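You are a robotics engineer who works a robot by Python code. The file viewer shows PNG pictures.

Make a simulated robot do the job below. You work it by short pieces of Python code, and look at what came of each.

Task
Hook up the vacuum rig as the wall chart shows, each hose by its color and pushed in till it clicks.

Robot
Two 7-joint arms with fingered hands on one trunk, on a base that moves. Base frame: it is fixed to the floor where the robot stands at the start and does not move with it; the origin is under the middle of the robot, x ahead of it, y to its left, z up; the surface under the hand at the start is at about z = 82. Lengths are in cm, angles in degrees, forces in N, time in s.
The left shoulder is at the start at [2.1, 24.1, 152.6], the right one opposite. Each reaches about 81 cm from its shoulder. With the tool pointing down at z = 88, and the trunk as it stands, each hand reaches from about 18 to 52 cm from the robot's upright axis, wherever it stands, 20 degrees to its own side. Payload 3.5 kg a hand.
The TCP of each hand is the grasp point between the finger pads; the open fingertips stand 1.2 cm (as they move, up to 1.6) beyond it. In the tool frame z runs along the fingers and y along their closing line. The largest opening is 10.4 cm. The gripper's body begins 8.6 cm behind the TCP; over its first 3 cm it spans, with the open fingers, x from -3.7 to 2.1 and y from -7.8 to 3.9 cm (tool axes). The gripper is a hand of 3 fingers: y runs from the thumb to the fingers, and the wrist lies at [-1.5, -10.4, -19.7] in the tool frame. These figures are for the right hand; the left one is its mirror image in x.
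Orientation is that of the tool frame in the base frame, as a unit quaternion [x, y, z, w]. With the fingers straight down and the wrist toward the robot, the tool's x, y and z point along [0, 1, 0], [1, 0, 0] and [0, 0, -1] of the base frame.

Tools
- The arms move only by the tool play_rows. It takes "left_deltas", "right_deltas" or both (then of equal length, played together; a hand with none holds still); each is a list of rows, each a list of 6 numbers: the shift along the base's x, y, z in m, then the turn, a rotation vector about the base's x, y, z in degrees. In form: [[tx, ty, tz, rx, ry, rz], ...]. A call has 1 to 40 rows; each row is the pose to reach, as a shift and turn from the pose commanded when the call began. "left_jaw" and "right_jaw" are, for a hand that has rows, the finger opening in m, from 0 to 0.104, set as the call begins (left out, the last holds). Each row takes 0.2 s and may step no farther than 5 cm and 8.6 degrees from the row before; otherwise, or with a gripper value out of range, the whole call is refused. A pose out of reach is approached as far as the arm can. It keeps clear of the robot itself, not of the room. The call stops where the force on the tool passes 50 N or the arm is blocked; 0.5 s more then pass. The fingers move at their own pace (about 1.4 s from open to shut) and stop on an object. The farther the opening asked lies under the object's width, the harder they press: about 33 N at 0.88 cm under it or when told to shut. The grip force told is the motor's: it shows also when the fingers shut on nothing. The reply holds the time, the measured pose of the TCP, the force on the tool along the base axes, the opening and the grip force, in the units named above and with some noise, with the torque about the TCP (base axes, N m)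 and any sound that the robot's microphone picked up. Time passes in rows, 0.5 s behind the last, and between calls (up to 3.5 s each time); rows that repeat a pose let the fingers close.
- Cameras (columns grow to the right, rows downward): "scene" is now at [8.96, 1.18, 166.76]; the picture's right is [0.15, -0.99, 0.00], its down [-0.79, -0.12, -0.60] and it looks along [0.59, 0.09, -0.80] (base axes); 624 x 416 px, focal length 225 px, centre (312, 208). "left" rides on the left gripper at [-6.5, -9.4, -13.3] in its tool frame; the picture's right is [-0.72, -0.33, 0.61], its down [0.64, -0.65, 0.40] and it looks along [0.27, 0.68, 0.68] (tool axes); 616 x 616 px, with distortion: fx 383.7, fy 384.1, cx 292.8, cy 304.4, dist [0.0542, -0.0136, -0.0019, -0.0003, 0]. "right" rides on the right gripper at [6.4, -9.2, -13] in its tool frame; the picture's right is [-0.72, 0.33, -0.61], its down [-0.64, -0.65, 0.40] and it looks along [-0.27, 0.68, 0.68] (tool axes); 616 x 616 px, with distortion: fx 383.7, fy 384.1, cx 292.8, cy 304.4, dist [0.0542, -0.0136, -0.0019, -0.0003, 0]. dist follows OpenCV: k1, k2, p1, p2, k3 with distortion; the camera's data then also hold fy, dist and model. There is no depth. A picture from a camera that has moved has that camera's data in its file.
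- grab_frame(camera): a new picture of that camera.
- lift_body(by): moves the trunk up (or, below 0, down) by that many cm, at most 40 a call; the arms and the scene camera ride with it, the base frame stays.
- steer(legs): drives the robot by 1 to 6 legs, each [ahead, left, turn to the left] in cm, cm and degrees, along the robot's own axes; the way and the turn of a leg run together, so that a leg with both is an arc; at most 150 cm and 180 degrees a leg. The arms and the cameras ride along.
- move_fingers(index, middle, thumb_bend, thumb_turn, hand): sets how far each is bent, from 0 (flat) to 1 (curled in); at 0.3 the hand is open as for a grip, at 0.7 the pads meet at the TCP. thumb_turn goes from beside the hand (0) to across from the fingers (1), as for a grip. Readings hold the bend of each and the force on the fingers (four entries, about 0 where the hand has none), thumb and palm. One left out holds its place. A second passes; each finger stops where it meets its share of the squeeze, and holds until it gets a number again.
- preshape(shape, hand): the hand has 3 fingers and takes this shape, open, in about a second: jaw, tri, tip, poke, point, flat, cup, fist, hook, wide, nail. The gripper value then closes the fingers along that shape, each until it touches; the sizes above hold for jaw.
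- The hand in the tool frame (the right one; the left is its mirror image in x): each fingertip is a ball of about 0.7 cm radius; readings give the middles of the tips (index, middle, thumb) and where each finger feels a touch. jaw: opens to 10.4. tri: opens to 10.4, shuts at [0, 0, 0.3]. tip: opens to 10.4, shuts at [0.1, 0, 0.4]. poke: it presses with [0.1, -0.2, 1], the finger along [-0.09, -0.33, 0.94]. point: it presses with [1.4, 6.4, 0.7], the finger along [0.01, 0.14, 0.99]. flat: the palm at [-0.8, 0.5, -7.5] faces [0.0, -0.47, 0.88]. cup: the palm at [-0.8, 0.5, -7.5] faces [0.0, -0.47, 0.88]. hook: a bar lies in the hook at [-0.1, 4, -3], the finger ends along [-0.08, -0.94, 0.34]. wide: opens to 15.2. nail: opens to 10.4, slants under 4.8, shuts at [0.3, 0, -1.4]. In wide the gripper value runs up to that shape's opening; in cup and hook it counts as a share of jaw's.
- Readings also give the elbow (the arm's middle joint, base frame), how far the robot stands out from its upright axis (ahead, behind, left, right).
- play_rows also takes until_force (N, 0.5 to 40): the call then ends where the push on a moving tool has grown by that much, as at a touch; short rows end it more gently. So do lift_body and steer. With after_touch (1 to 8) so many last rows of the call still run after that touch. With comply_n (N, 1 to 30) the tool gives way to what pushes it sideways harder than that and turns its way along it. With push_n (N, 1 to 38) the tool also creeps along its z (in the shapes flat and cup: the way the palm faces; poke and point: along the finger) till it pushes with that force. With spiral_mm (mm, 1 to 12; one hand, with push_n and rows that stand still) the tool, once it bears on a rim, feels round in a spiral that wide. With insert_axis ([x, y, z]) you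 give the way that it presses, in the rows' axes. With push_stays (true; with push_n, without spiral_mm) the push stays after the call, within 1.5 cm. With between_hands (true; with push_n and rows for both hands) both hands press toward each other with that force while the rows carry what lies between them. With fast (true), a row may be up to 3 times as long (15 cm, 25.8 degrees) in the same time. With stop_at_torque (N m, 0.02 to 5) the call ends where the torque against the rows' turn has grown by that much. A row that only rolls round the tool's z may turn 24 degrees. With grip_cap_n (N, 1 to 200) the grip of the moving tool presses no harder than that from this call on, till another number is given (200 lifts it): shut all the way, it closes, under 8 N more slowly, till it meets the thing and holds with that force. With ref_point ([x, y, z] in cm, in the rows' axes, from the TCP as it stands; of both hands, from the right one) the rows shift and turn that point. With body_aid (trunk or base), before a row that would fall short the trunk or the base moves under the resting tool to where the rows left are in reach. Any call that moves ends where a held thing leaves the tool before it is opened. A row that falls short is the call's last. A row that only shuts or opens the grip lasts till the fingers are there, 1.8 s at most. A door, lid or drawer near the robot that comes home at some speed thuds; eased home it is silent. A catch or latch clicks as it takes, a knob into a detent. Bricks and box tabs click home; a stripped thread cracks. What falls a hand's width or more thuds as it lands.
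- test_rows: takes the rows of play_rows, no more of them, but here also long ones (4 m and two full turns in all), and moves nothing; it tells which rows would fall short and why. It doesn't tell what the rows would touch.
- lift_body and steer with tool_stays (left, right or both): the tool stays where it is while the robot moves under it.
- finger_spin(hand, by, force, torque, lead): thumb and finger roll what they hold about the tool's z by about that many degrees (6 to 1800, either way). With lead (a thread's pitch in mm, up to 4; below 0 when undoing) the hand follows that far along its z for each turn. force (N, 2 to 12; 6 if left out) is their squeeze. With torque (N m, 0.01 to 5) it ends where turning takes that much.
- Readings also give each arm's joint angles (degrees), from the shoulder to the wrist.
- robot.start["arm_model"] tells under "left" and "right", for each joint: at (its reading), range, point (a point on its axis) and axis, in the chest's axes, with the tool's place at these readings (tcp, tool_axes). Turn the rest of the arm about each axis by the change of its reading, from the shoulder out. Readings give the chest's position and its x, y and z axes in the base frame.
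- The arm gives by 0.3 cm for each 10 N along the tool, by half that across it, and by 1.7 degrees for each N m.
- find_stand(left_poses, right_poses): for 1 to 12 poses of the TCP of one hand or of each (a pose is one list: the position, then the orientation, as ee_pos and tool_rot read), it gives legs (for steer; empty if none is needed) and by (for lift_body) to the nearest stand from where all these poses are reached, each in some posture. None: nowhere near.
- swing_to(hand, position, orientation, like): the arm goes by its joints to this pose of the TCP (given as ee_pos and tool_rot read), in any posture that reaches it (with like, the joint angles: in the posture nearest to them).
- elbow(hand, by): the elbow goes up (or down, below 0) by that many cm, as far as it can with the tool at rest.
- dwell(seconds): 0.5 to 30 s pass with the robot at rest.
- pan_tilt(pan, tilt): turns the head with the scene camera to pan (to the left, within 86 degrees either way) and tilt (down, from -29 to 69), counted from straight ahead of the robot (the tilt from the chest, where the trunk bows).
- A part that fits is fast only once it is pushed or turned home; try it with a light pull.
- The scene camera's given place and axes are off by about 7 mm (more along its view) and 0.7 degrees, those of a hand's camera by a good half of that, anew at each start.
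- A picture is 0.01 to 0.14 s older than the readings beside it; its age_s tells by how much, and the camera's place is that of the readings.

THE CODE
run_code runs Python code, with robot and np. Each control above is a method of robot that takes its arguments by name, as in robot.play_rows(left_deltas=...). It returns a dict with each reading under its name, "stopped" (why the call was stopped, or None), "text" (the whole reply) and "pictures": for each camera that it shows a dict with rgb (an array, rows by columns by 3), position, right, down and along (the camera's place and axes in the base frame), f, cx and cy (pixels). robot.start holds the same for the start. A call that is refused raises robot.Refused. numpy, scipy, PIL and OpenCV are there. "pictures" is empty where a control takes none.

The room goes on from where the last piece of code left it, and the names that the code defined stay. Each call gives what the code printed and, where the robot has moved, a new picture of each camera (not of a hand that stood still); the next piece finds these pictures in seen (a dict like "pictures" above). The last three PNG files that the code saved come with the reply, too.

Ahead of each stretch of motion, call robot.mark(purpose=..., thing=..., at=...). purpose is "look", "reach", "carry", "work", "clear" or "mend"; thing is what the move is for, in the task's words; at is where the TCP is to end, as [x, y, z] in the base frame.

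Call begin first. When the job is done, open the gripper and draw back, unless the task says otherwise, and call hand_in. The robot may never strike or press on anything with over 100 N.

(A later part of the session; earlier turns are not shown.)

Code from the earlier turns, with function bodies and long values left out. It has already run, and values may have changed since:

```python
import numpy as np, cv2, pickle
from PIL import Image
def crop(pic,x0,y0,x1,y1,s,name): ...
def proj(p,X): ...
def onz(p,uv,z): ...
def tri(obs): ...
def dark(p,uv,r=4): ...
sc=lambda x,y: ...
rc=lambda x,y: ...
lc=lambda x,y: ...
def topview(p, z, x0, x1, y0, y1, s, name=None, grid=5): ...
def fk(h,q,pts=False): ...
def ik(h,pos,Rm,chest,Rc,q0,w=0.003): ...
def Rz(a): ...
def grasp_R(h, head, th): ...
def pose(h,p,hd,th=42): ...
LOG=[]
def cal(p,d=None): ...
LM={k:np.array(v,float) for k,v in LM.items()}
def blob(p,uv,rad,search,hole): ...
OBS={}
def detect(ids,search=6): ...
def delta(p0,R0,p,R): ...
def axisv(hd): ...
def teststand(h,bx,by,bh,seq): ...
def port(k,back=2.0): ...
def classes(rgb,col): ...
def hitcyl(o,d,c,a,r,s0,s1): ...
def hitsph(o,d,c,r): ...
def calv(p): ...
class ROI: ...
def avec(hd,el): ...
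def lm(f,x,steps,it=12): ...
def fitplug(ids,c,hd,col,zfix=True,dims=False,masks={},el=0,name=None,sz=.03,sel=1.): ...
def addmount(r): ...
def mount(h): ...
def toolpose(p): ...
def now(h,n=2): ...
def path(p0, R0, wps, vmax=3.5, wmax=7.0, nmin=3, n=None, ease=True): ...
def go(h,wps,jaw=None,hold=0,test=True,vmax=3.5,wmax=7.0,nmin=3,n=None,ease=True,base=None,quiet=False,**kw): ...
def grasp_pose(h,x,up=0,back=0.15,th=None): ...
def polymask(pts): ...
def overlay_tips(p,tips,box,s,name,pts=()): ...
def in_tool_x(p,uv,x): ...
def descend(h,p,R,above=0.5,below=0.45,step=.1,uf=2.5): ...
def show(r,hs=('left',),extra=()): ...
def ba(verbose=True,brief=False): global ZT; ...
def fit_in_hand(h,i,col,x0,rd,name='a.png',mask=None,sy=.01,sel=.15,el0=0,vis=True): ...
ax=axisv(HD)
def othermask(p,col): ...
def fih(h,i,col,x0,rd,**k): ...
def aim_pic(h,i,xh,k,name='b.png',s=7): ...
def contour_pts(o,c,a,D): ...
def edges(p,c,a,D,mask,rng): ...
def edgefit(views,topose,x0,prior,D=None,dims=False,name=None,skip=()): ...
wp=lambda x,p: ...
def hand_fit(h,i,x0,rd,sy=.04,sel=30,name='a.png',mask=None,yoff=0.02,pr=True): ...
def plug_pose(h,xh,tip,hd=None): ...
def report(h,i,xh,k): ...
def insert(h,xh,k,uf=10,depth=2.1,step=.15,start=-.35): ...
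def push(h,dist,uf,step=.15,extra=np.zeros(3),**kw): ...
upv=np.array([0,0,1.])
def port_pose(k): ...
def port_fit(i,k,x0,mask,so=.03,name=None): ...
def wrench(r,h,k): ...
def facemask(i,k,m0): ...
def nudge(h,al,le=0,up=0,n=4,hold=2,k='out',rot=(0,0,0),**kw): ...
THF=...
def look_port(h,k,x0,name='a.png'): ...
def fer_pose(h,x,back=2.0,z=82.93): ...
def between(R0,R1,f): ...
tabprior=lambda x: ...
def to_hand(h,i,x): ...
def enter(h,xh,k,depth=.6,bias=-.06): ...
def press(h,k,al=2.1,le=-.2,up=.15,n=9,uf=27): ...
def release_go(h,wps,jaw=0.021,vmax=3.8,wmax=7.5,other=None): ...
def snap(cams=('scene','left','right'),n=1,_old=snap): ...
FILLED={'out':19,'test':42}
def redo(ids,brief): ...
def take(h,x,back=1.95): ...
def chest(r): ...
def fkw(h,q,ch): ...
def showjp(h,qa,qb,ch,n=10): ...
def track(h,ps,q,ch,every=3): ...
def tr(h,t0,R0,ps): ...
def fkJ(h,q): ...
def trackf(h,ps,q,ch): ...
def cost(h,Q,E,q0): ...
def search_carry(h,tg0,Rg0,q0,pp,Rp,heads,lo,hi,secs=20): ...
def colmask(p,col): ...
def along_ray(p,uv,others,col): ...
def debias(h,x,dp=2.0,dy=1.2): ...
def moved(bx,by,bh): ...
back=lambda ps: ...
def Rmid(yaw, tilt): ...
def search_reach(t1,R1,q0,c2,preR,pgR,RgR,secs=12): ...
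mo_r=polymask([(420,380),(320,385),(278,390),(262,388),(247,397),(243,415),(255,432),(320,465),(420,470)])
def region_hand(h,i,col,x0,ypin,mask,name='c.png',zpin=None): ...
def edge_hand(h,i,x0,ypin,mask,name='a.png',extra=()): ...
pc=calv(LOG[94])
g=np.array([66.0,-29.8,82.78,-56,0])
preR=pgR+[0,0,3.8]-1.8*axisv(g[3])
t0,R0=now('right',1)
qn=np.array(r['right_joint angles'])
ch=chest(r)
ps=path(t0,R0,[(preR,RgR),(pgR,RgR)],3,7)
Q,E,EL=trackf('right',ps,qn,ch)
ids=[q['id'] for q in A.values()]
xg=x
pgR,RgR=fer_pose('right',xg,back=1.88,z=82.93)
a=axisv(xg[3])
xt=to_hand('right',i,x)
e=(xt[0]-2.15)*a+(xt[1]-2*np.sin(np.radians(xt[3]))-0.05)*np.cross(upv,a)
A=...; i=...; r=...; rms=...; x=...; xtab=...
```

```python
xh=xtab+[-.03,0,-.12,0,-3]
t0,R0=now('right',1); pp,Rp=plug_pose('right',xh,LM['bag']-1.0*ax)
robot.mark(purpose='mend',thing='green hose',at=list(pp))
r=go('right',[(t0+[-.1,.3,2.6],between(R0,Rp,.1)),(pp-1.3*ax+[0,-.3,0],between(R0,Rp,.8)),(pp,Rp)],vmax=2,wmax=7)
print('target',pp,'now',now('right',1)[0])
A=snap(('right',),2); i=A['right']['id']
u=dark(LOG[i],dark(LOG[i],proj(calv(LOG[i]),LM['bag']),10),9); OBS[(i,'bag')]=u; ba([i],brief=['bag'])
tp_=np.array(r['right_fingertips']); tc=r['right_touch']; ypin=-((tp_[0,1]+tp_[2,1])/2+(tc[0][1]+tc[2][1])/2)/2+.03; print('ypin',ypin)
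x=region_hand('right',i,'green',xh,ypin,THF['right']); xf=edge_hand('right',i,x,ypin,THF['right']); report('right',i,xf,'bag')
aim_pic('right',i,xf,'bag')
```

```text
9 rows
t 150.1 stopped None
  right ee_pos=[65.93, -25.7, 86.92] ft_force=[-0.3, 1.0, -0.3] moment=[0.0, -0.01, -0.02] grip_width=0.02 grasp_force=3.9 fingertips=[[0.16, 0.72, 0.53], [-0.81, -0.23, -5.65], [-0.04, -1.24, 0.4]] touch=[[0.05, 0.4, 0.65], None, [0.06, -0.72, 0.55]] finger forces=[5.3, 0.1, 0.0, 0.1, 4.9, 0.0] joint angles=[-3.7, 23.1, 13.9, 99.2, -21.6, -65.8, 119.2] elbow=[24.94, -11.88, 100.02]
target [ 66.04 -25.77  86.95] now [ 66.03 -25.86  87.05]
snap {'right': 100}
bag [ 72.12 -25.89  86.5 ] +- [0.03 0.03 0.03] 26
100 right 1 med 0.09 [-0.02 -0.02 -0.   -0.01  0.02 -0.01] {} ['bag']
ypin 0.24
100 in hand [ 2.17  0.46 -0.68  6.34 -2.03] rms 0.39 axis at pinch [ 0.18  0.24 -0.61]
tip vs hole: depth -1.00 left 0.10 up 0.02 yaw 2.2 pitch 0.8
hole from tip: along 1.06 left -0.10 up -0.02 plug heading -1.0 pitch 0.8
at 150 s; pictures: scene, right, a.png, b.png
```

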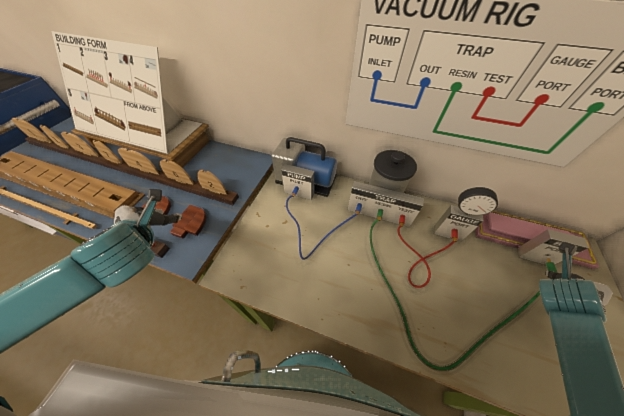

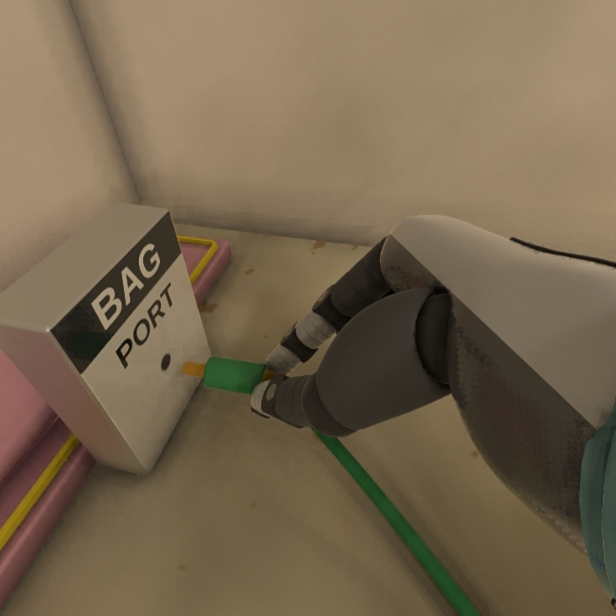

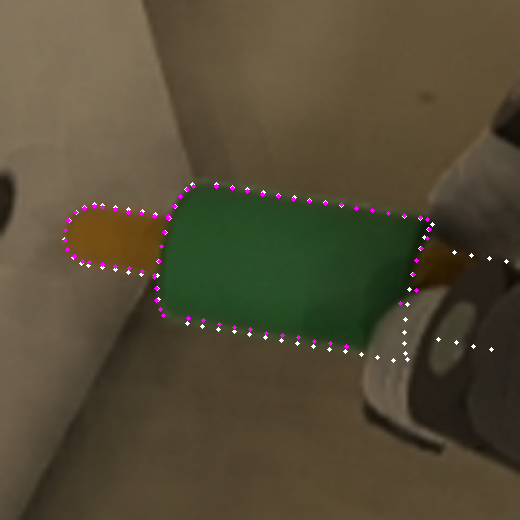

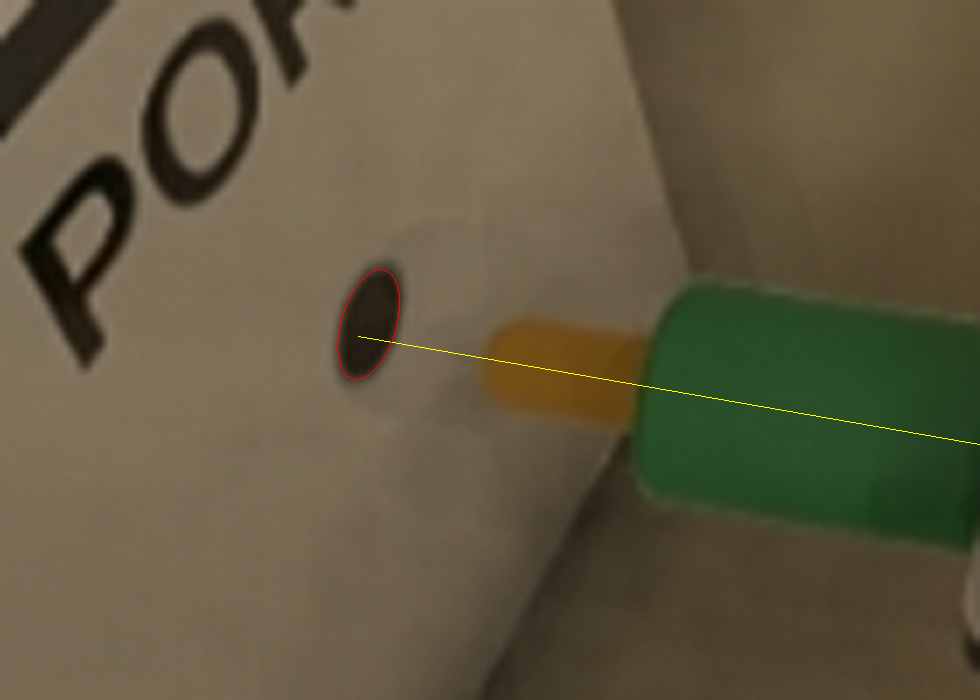

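```python
robot.mark(purpose='work',thing='green hose',at=list(plug_pose('right',xf,LM['bag']+1.45*ax)[0]))
FILLED['bag']=len(LOG)
r=enter('right',xf,'bag',depth=.7,bias=-.03)
x=look_port('right','bag',[.45,0,0,0,0]); i=len(LOG)-1
x2=edge_hand('right',i,xf,ypin,facemask(i,'bag',THF['right']),name='b.png'); report('right',i,x2,'bag')
```

```text
t 152.2 stopped None
  right ee_pos=[67.46, -25.84, 87.04] ft_force=[-3.6, 0.2, 1.0] moment=[0.0, 0.01, -0.04] grip_width=0.02 grasp_force=10.0 fingertips=[[0.11, 0.56, 0.49], [-0.71, -0.3, -5.77], [-0.15, -1.12, 0.38]] touch=[[0.06, 0.32, 0.57], None, [-0.06, -0.73, 0.61]] finger forces=[9.2, 0.0, 0.0, 0.0, 8.1, 0.0] joint angles=[1.4, 22.4, 12.8, 95.6, -23.2, -68.5, 118.9] elbow=[27.41, -11.12, 100.08]
  F along,left,up [-3.61 -0.01  1.  ]  M at hole (roll,pitch,yaw) [-0.    0.04 -0.05]
target [ 67.73 -25.83  87.1 ] now [ 67.49 -25.74  86.97]
snap {'right': 101}
101 depth,left,up,yaw,pitch [ 0.35  0.08 -0.07 -0.6   1.17] +- [0.02 0.01 0.02 0.67 0.85] rms 0.45 centre [ 69.62 -25.64  86.38]
101 in hand [ 2.13  0.37 -0.8   3.73 -4.87] rms 0.39 axis at pinch [ 0.14  0.24 -0.63]
tip vs hole: depth 0.41 left -0.12 up -0.40 yaw -2.7 pitch -2.9
at 152 s; pictures: scene, right, a.png, b.png
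```

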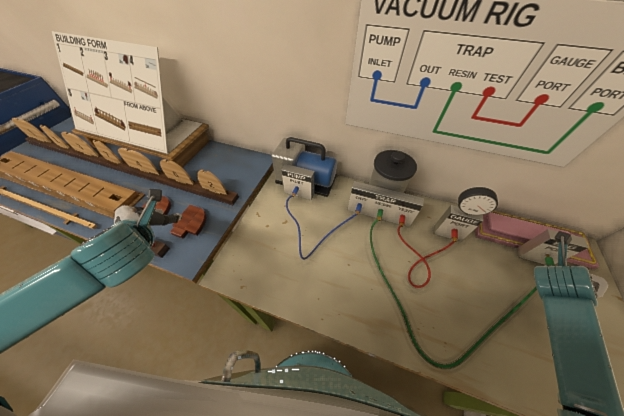

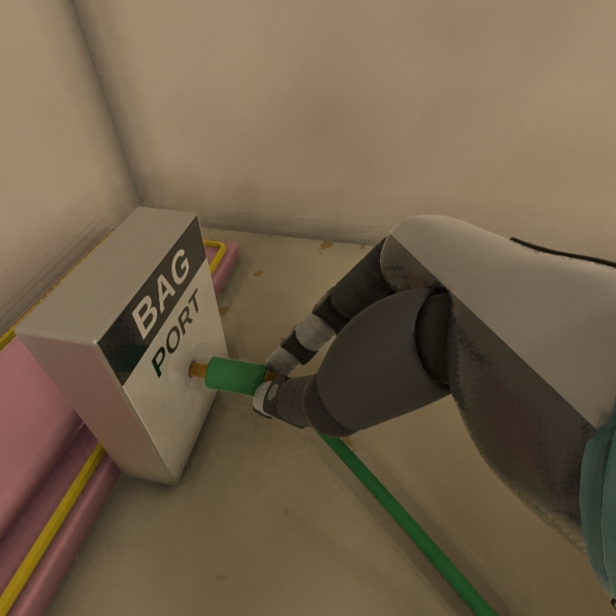

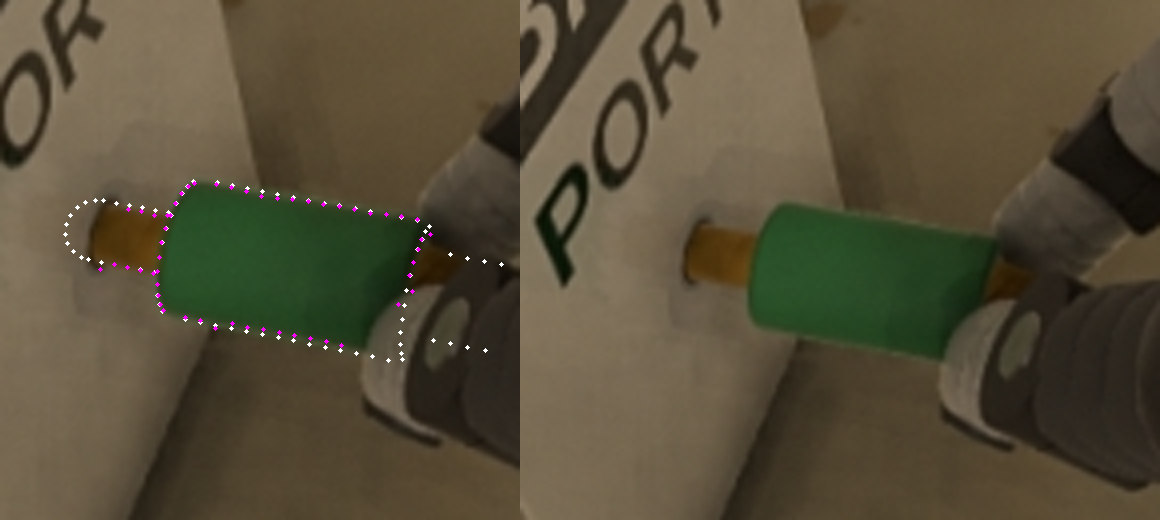

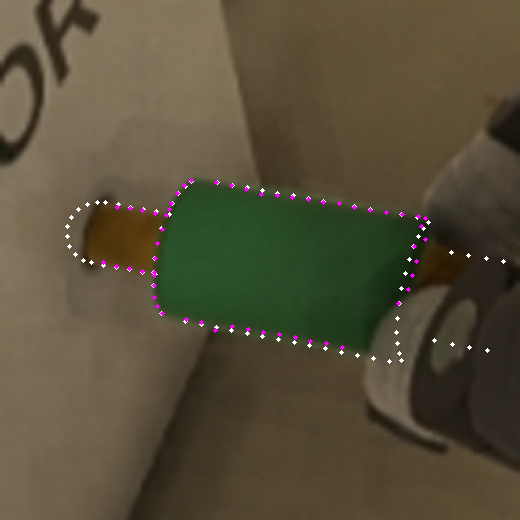

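```python
r=press('right','bag',al=2.1,le=-.24,up=.16)
x=look_port('right','bag',[1.3,0,0,0,0])
```

```text
t 154.6 stopped None
  right ee_pos=[68.86, -25.76, 87.09] ft_force=[-21.9, 1.9, 2.1] moment=[-0.03, 0.11, -0.14] grip_width=0.02 grasp_force=5.4 fingertips=[[0.07, 0.91, 0.47], [-0.83, -0.44, -5.42], [-0.42, -0.98, 0.29]] touch=[[0.22, 0.59, 0.81], None, [-0.2, -0.6, 0.64]] finger forces=[19.1, 0.0, 0.1, 0.0, 9.2, 0.1] joint angles=[4.6, 23.1, 11.2, 92.6, -23.1, -69.3, 119.0] elbow=[28.91, -11.44, 100.22]
  > heard: snap
  F along,left,up [-22.38   1.08   2.48]  M at hole (roll,pitch,yaw) [-0.04  0.06 -0.19]
snap {'right': 102}
102 depth,left,up,yaw,pitch [ 1.7  -0.01 -0.   15.15 20.44] +- [0.03 0.01 0.02 2.81 3.44] rms 0.22 centre [ 71.05 -26.12  86.09]
at 155 s; pictures: scene, right, a.png
```

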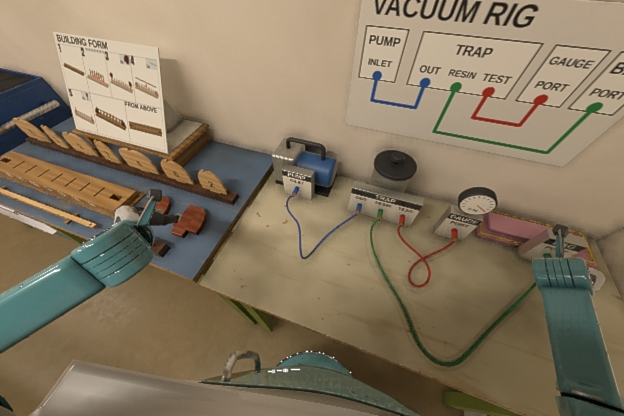

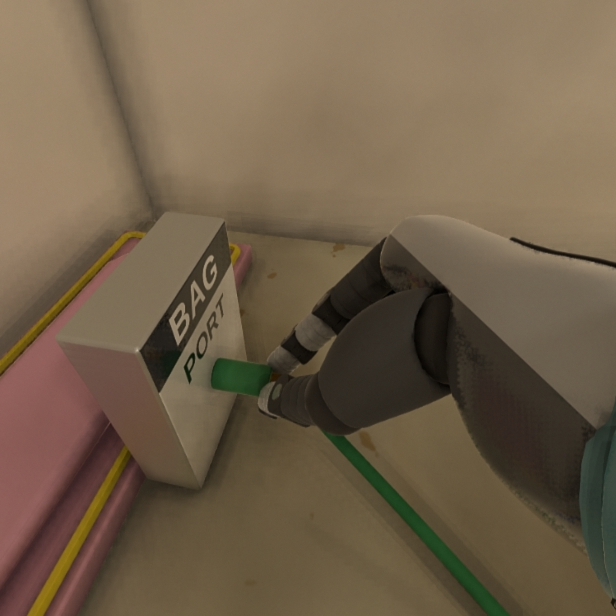

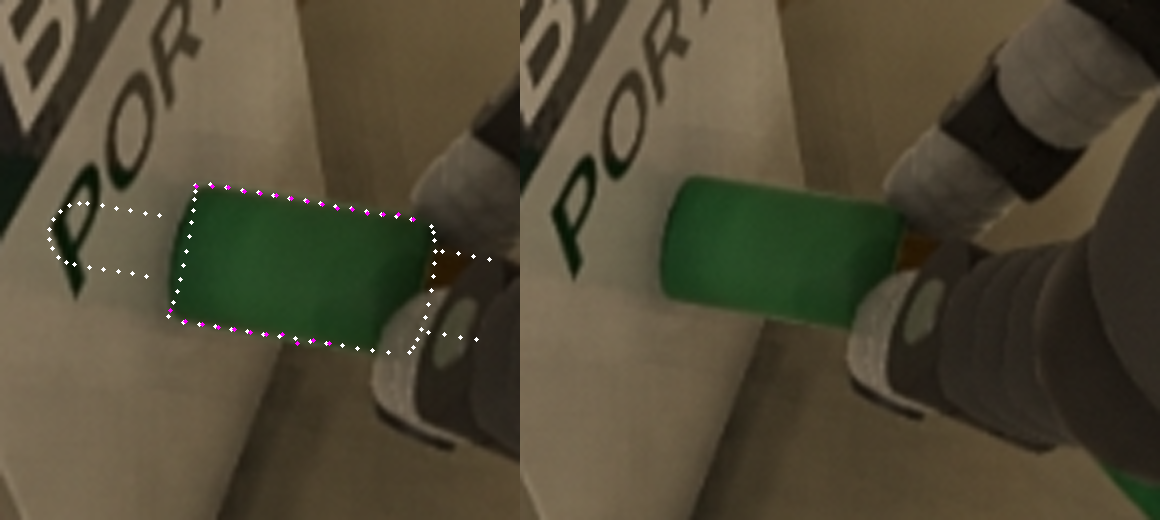

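```python
r=nudge('right',-1.5,-.22,-.15,n=4,hold=2,k='bag')
x=look_port('right','bag',[1.45,0,0,0,0])
t0,R0=now('right',1)
for p in ([58,-22,98],[60,-22,97]):
    print(p,tr('right',t0,R0,path(t0,R0,[(t0+[-1.2,0,3],R0),(p,R0)]))[:150])
```

```text
t 156.3 stopped None
  right ee_pos=[68.38, -25.76, 87.01] ft_force=[0.4, 0.2, 1.1] moment=[-0.02, 0.0, -0.04] grip_width=0.02 grasp_force=4.9 fingertips=[[0.36, 0.58, 0.46], [-0.84, -0.31, -5.74], [0.04, -1.09, 0.35]] touch=[[0.38, 0.34, 0.73], None, [-0.02, -0.62, 0.6]] finger forces=[10.6, 0.0, 0.0, 0.0, 8.2, 0.0] joint angles=[2.7, 22.8, 12.0, 94.1, -23.0, -68.1, 119.4] elbow=[27.91, -10.95, 99.9]
  F along,left,up [ 1.72 -0.31  1.55]  M at hole (roll,pitch,yaw) [-0.02  0.07 -0.03]
snap {'right': 103}
103 depth,left,up,yaw,pitch [ 1.48  0.07 -0.06 -2.44  1.42] +- [0.02 0.01 0.02 0.57 0.69] rms 0.40 centre [ 70.75 -25.69  86.41]
[58, -22, 98] every row is in reach
[60, -22, 97] every row is in reach
at 156 s; pictures: scene, right, a.png
```

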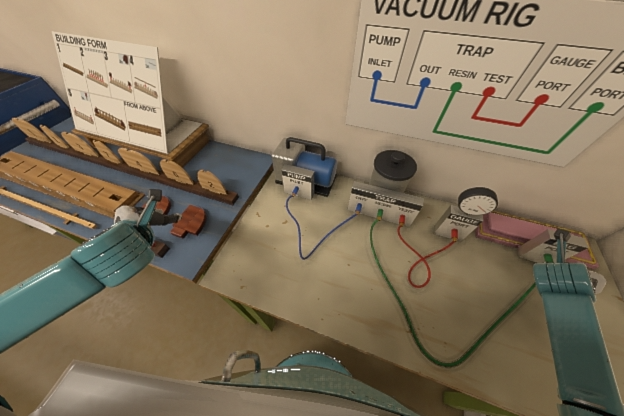

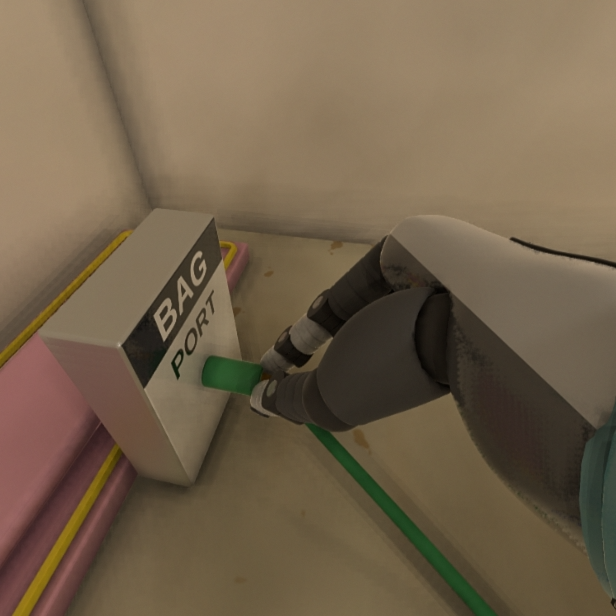

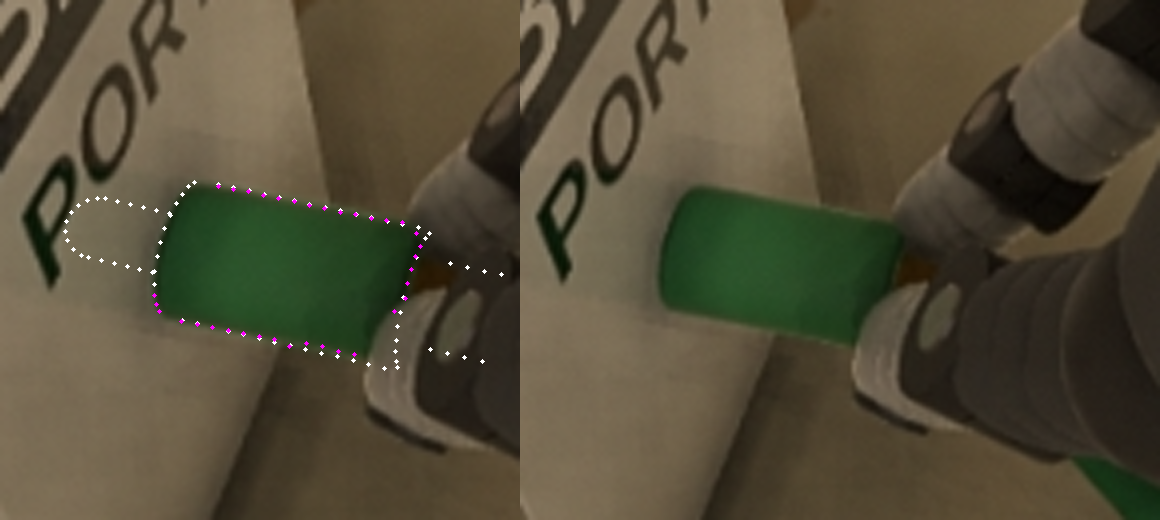

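```python
robot.mark(purpose='clear',thing='green hose',at=[58,-22,98])
r=release_go('right',[(t0+[-1.2,0,3],R0),([58,-22,98],R0)],jaw=0.06)
A=snap(n=3); sc_=A['scene']
crop(sc_,270,140,610,380,4,'a.png')
ims=[]
for k in ('pump','out','resin','test','gauge','bag'):
    pc=calv(sc_); c=proj(pc,LM[k]-1.4*ax); o=(c-14).astype(int)
    im=cv2.resize(sc_['rgb'][o[1]:o[1]+28,o[0]:o[0]+28],None,fx=9,fy=9,interpolation=cv2.INTER_CUBIC)
    for s_ in (0,-2.82): cv2.circle(im,tuple(((proj(pc,LM[k]+s_*ax)-o+.5)*9).astype(int).tolist()),3,(255,255,0),-1)
    cv2.putText(im,k,(4,18),0,.6,(255,255,255),2); ims.append(im)
Image.fromarray(np.hstack(ims)).save('b.png')
```

```text
8 rows
t 158.9 stopped None
  right ee_pos=[57.94, -22.02, 98.01] ft_force=[-0.2, -1.1, 0.5] moment=[-0.02, 0.0, 0.03] grip_width=6.0 grasp_force=0.1 fingertips=[[0.01, 3.66, 0.39], [-0.85, -0.42, -4.66], [0.0, -3.82, 0.38]] touch=None finger forces=[0.0, 0.0, 0.0, 0.0, 0.0, 0.0] joint angles=[-14.2, 21.8, 20.2, 133.3, -17.5, -90.4, 110.7] elbow=[19.77, -12.29, 100.82]
snap {'scene': 104, 'left': 105, 'right': 106}
at 159 s; pictures: scene, right, a.png, b.png
```

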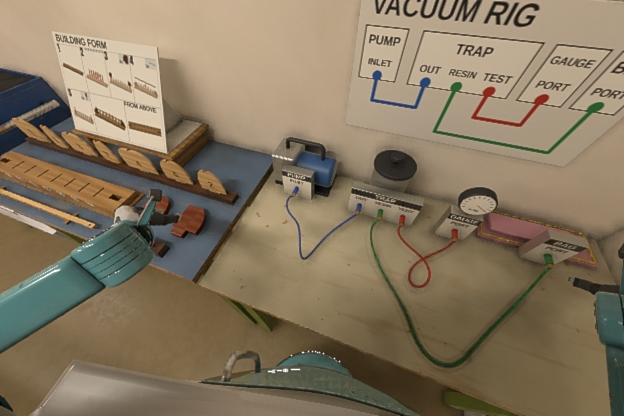

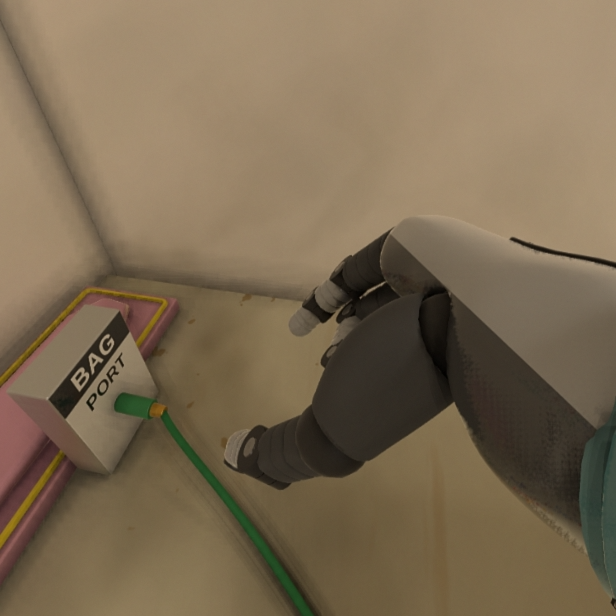

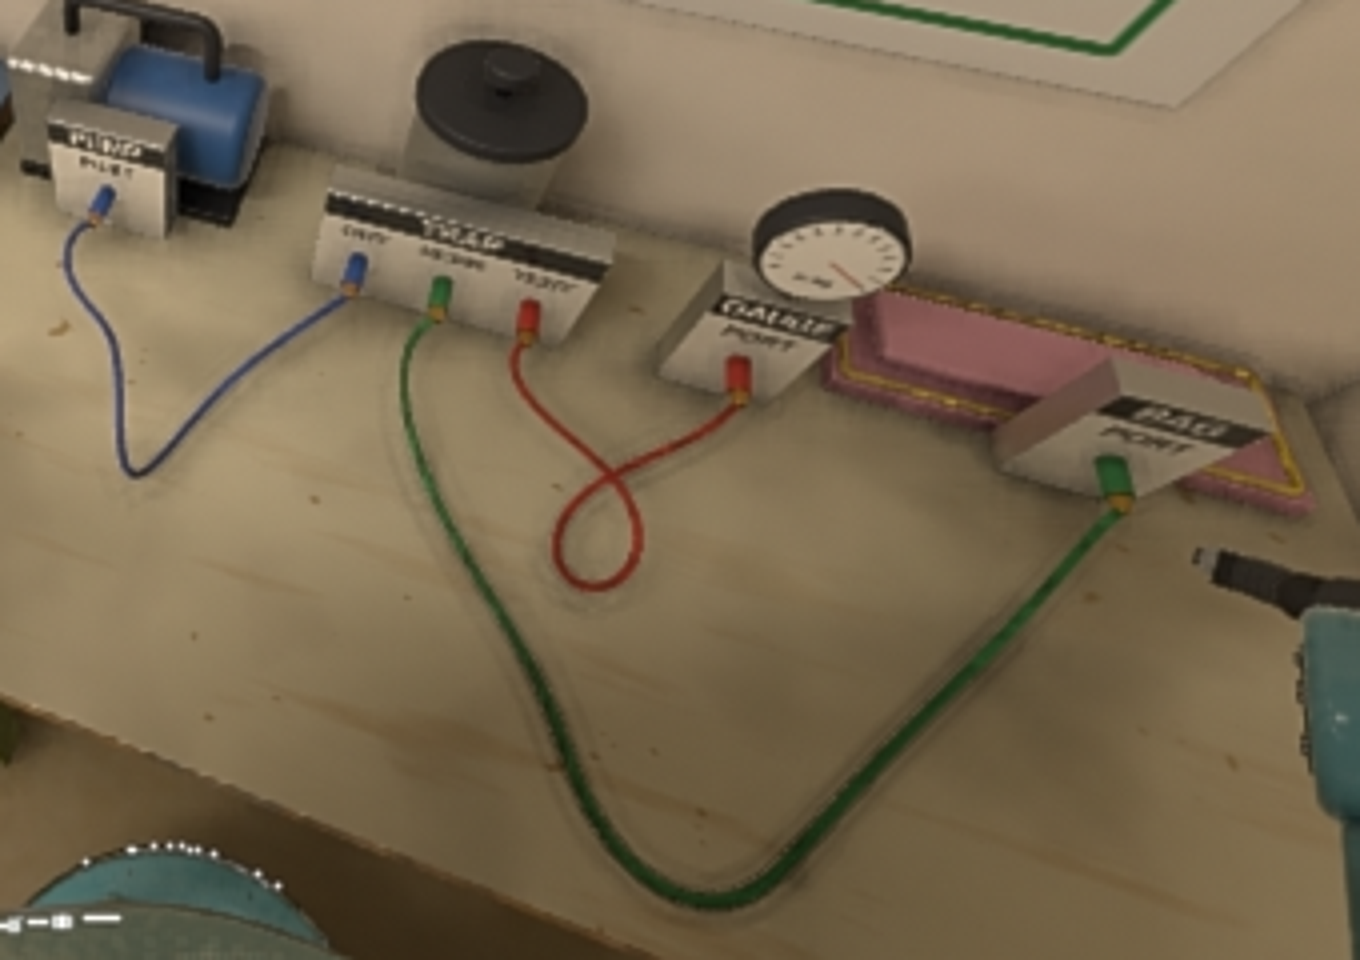

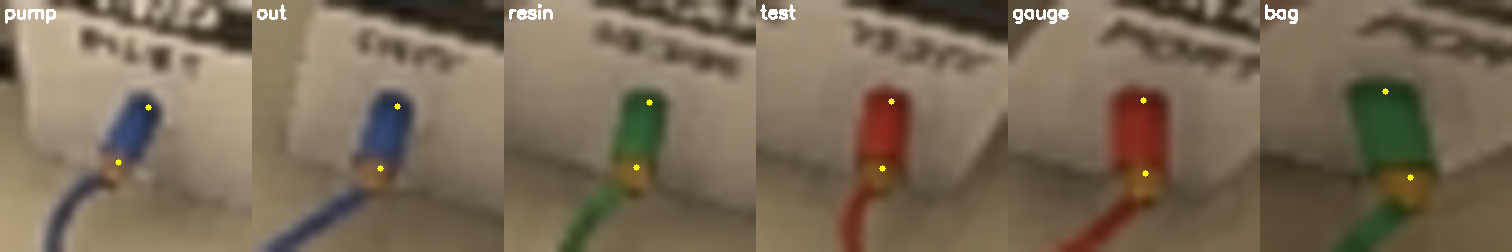

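Request:
hand_in()

```text
Handed in.
```

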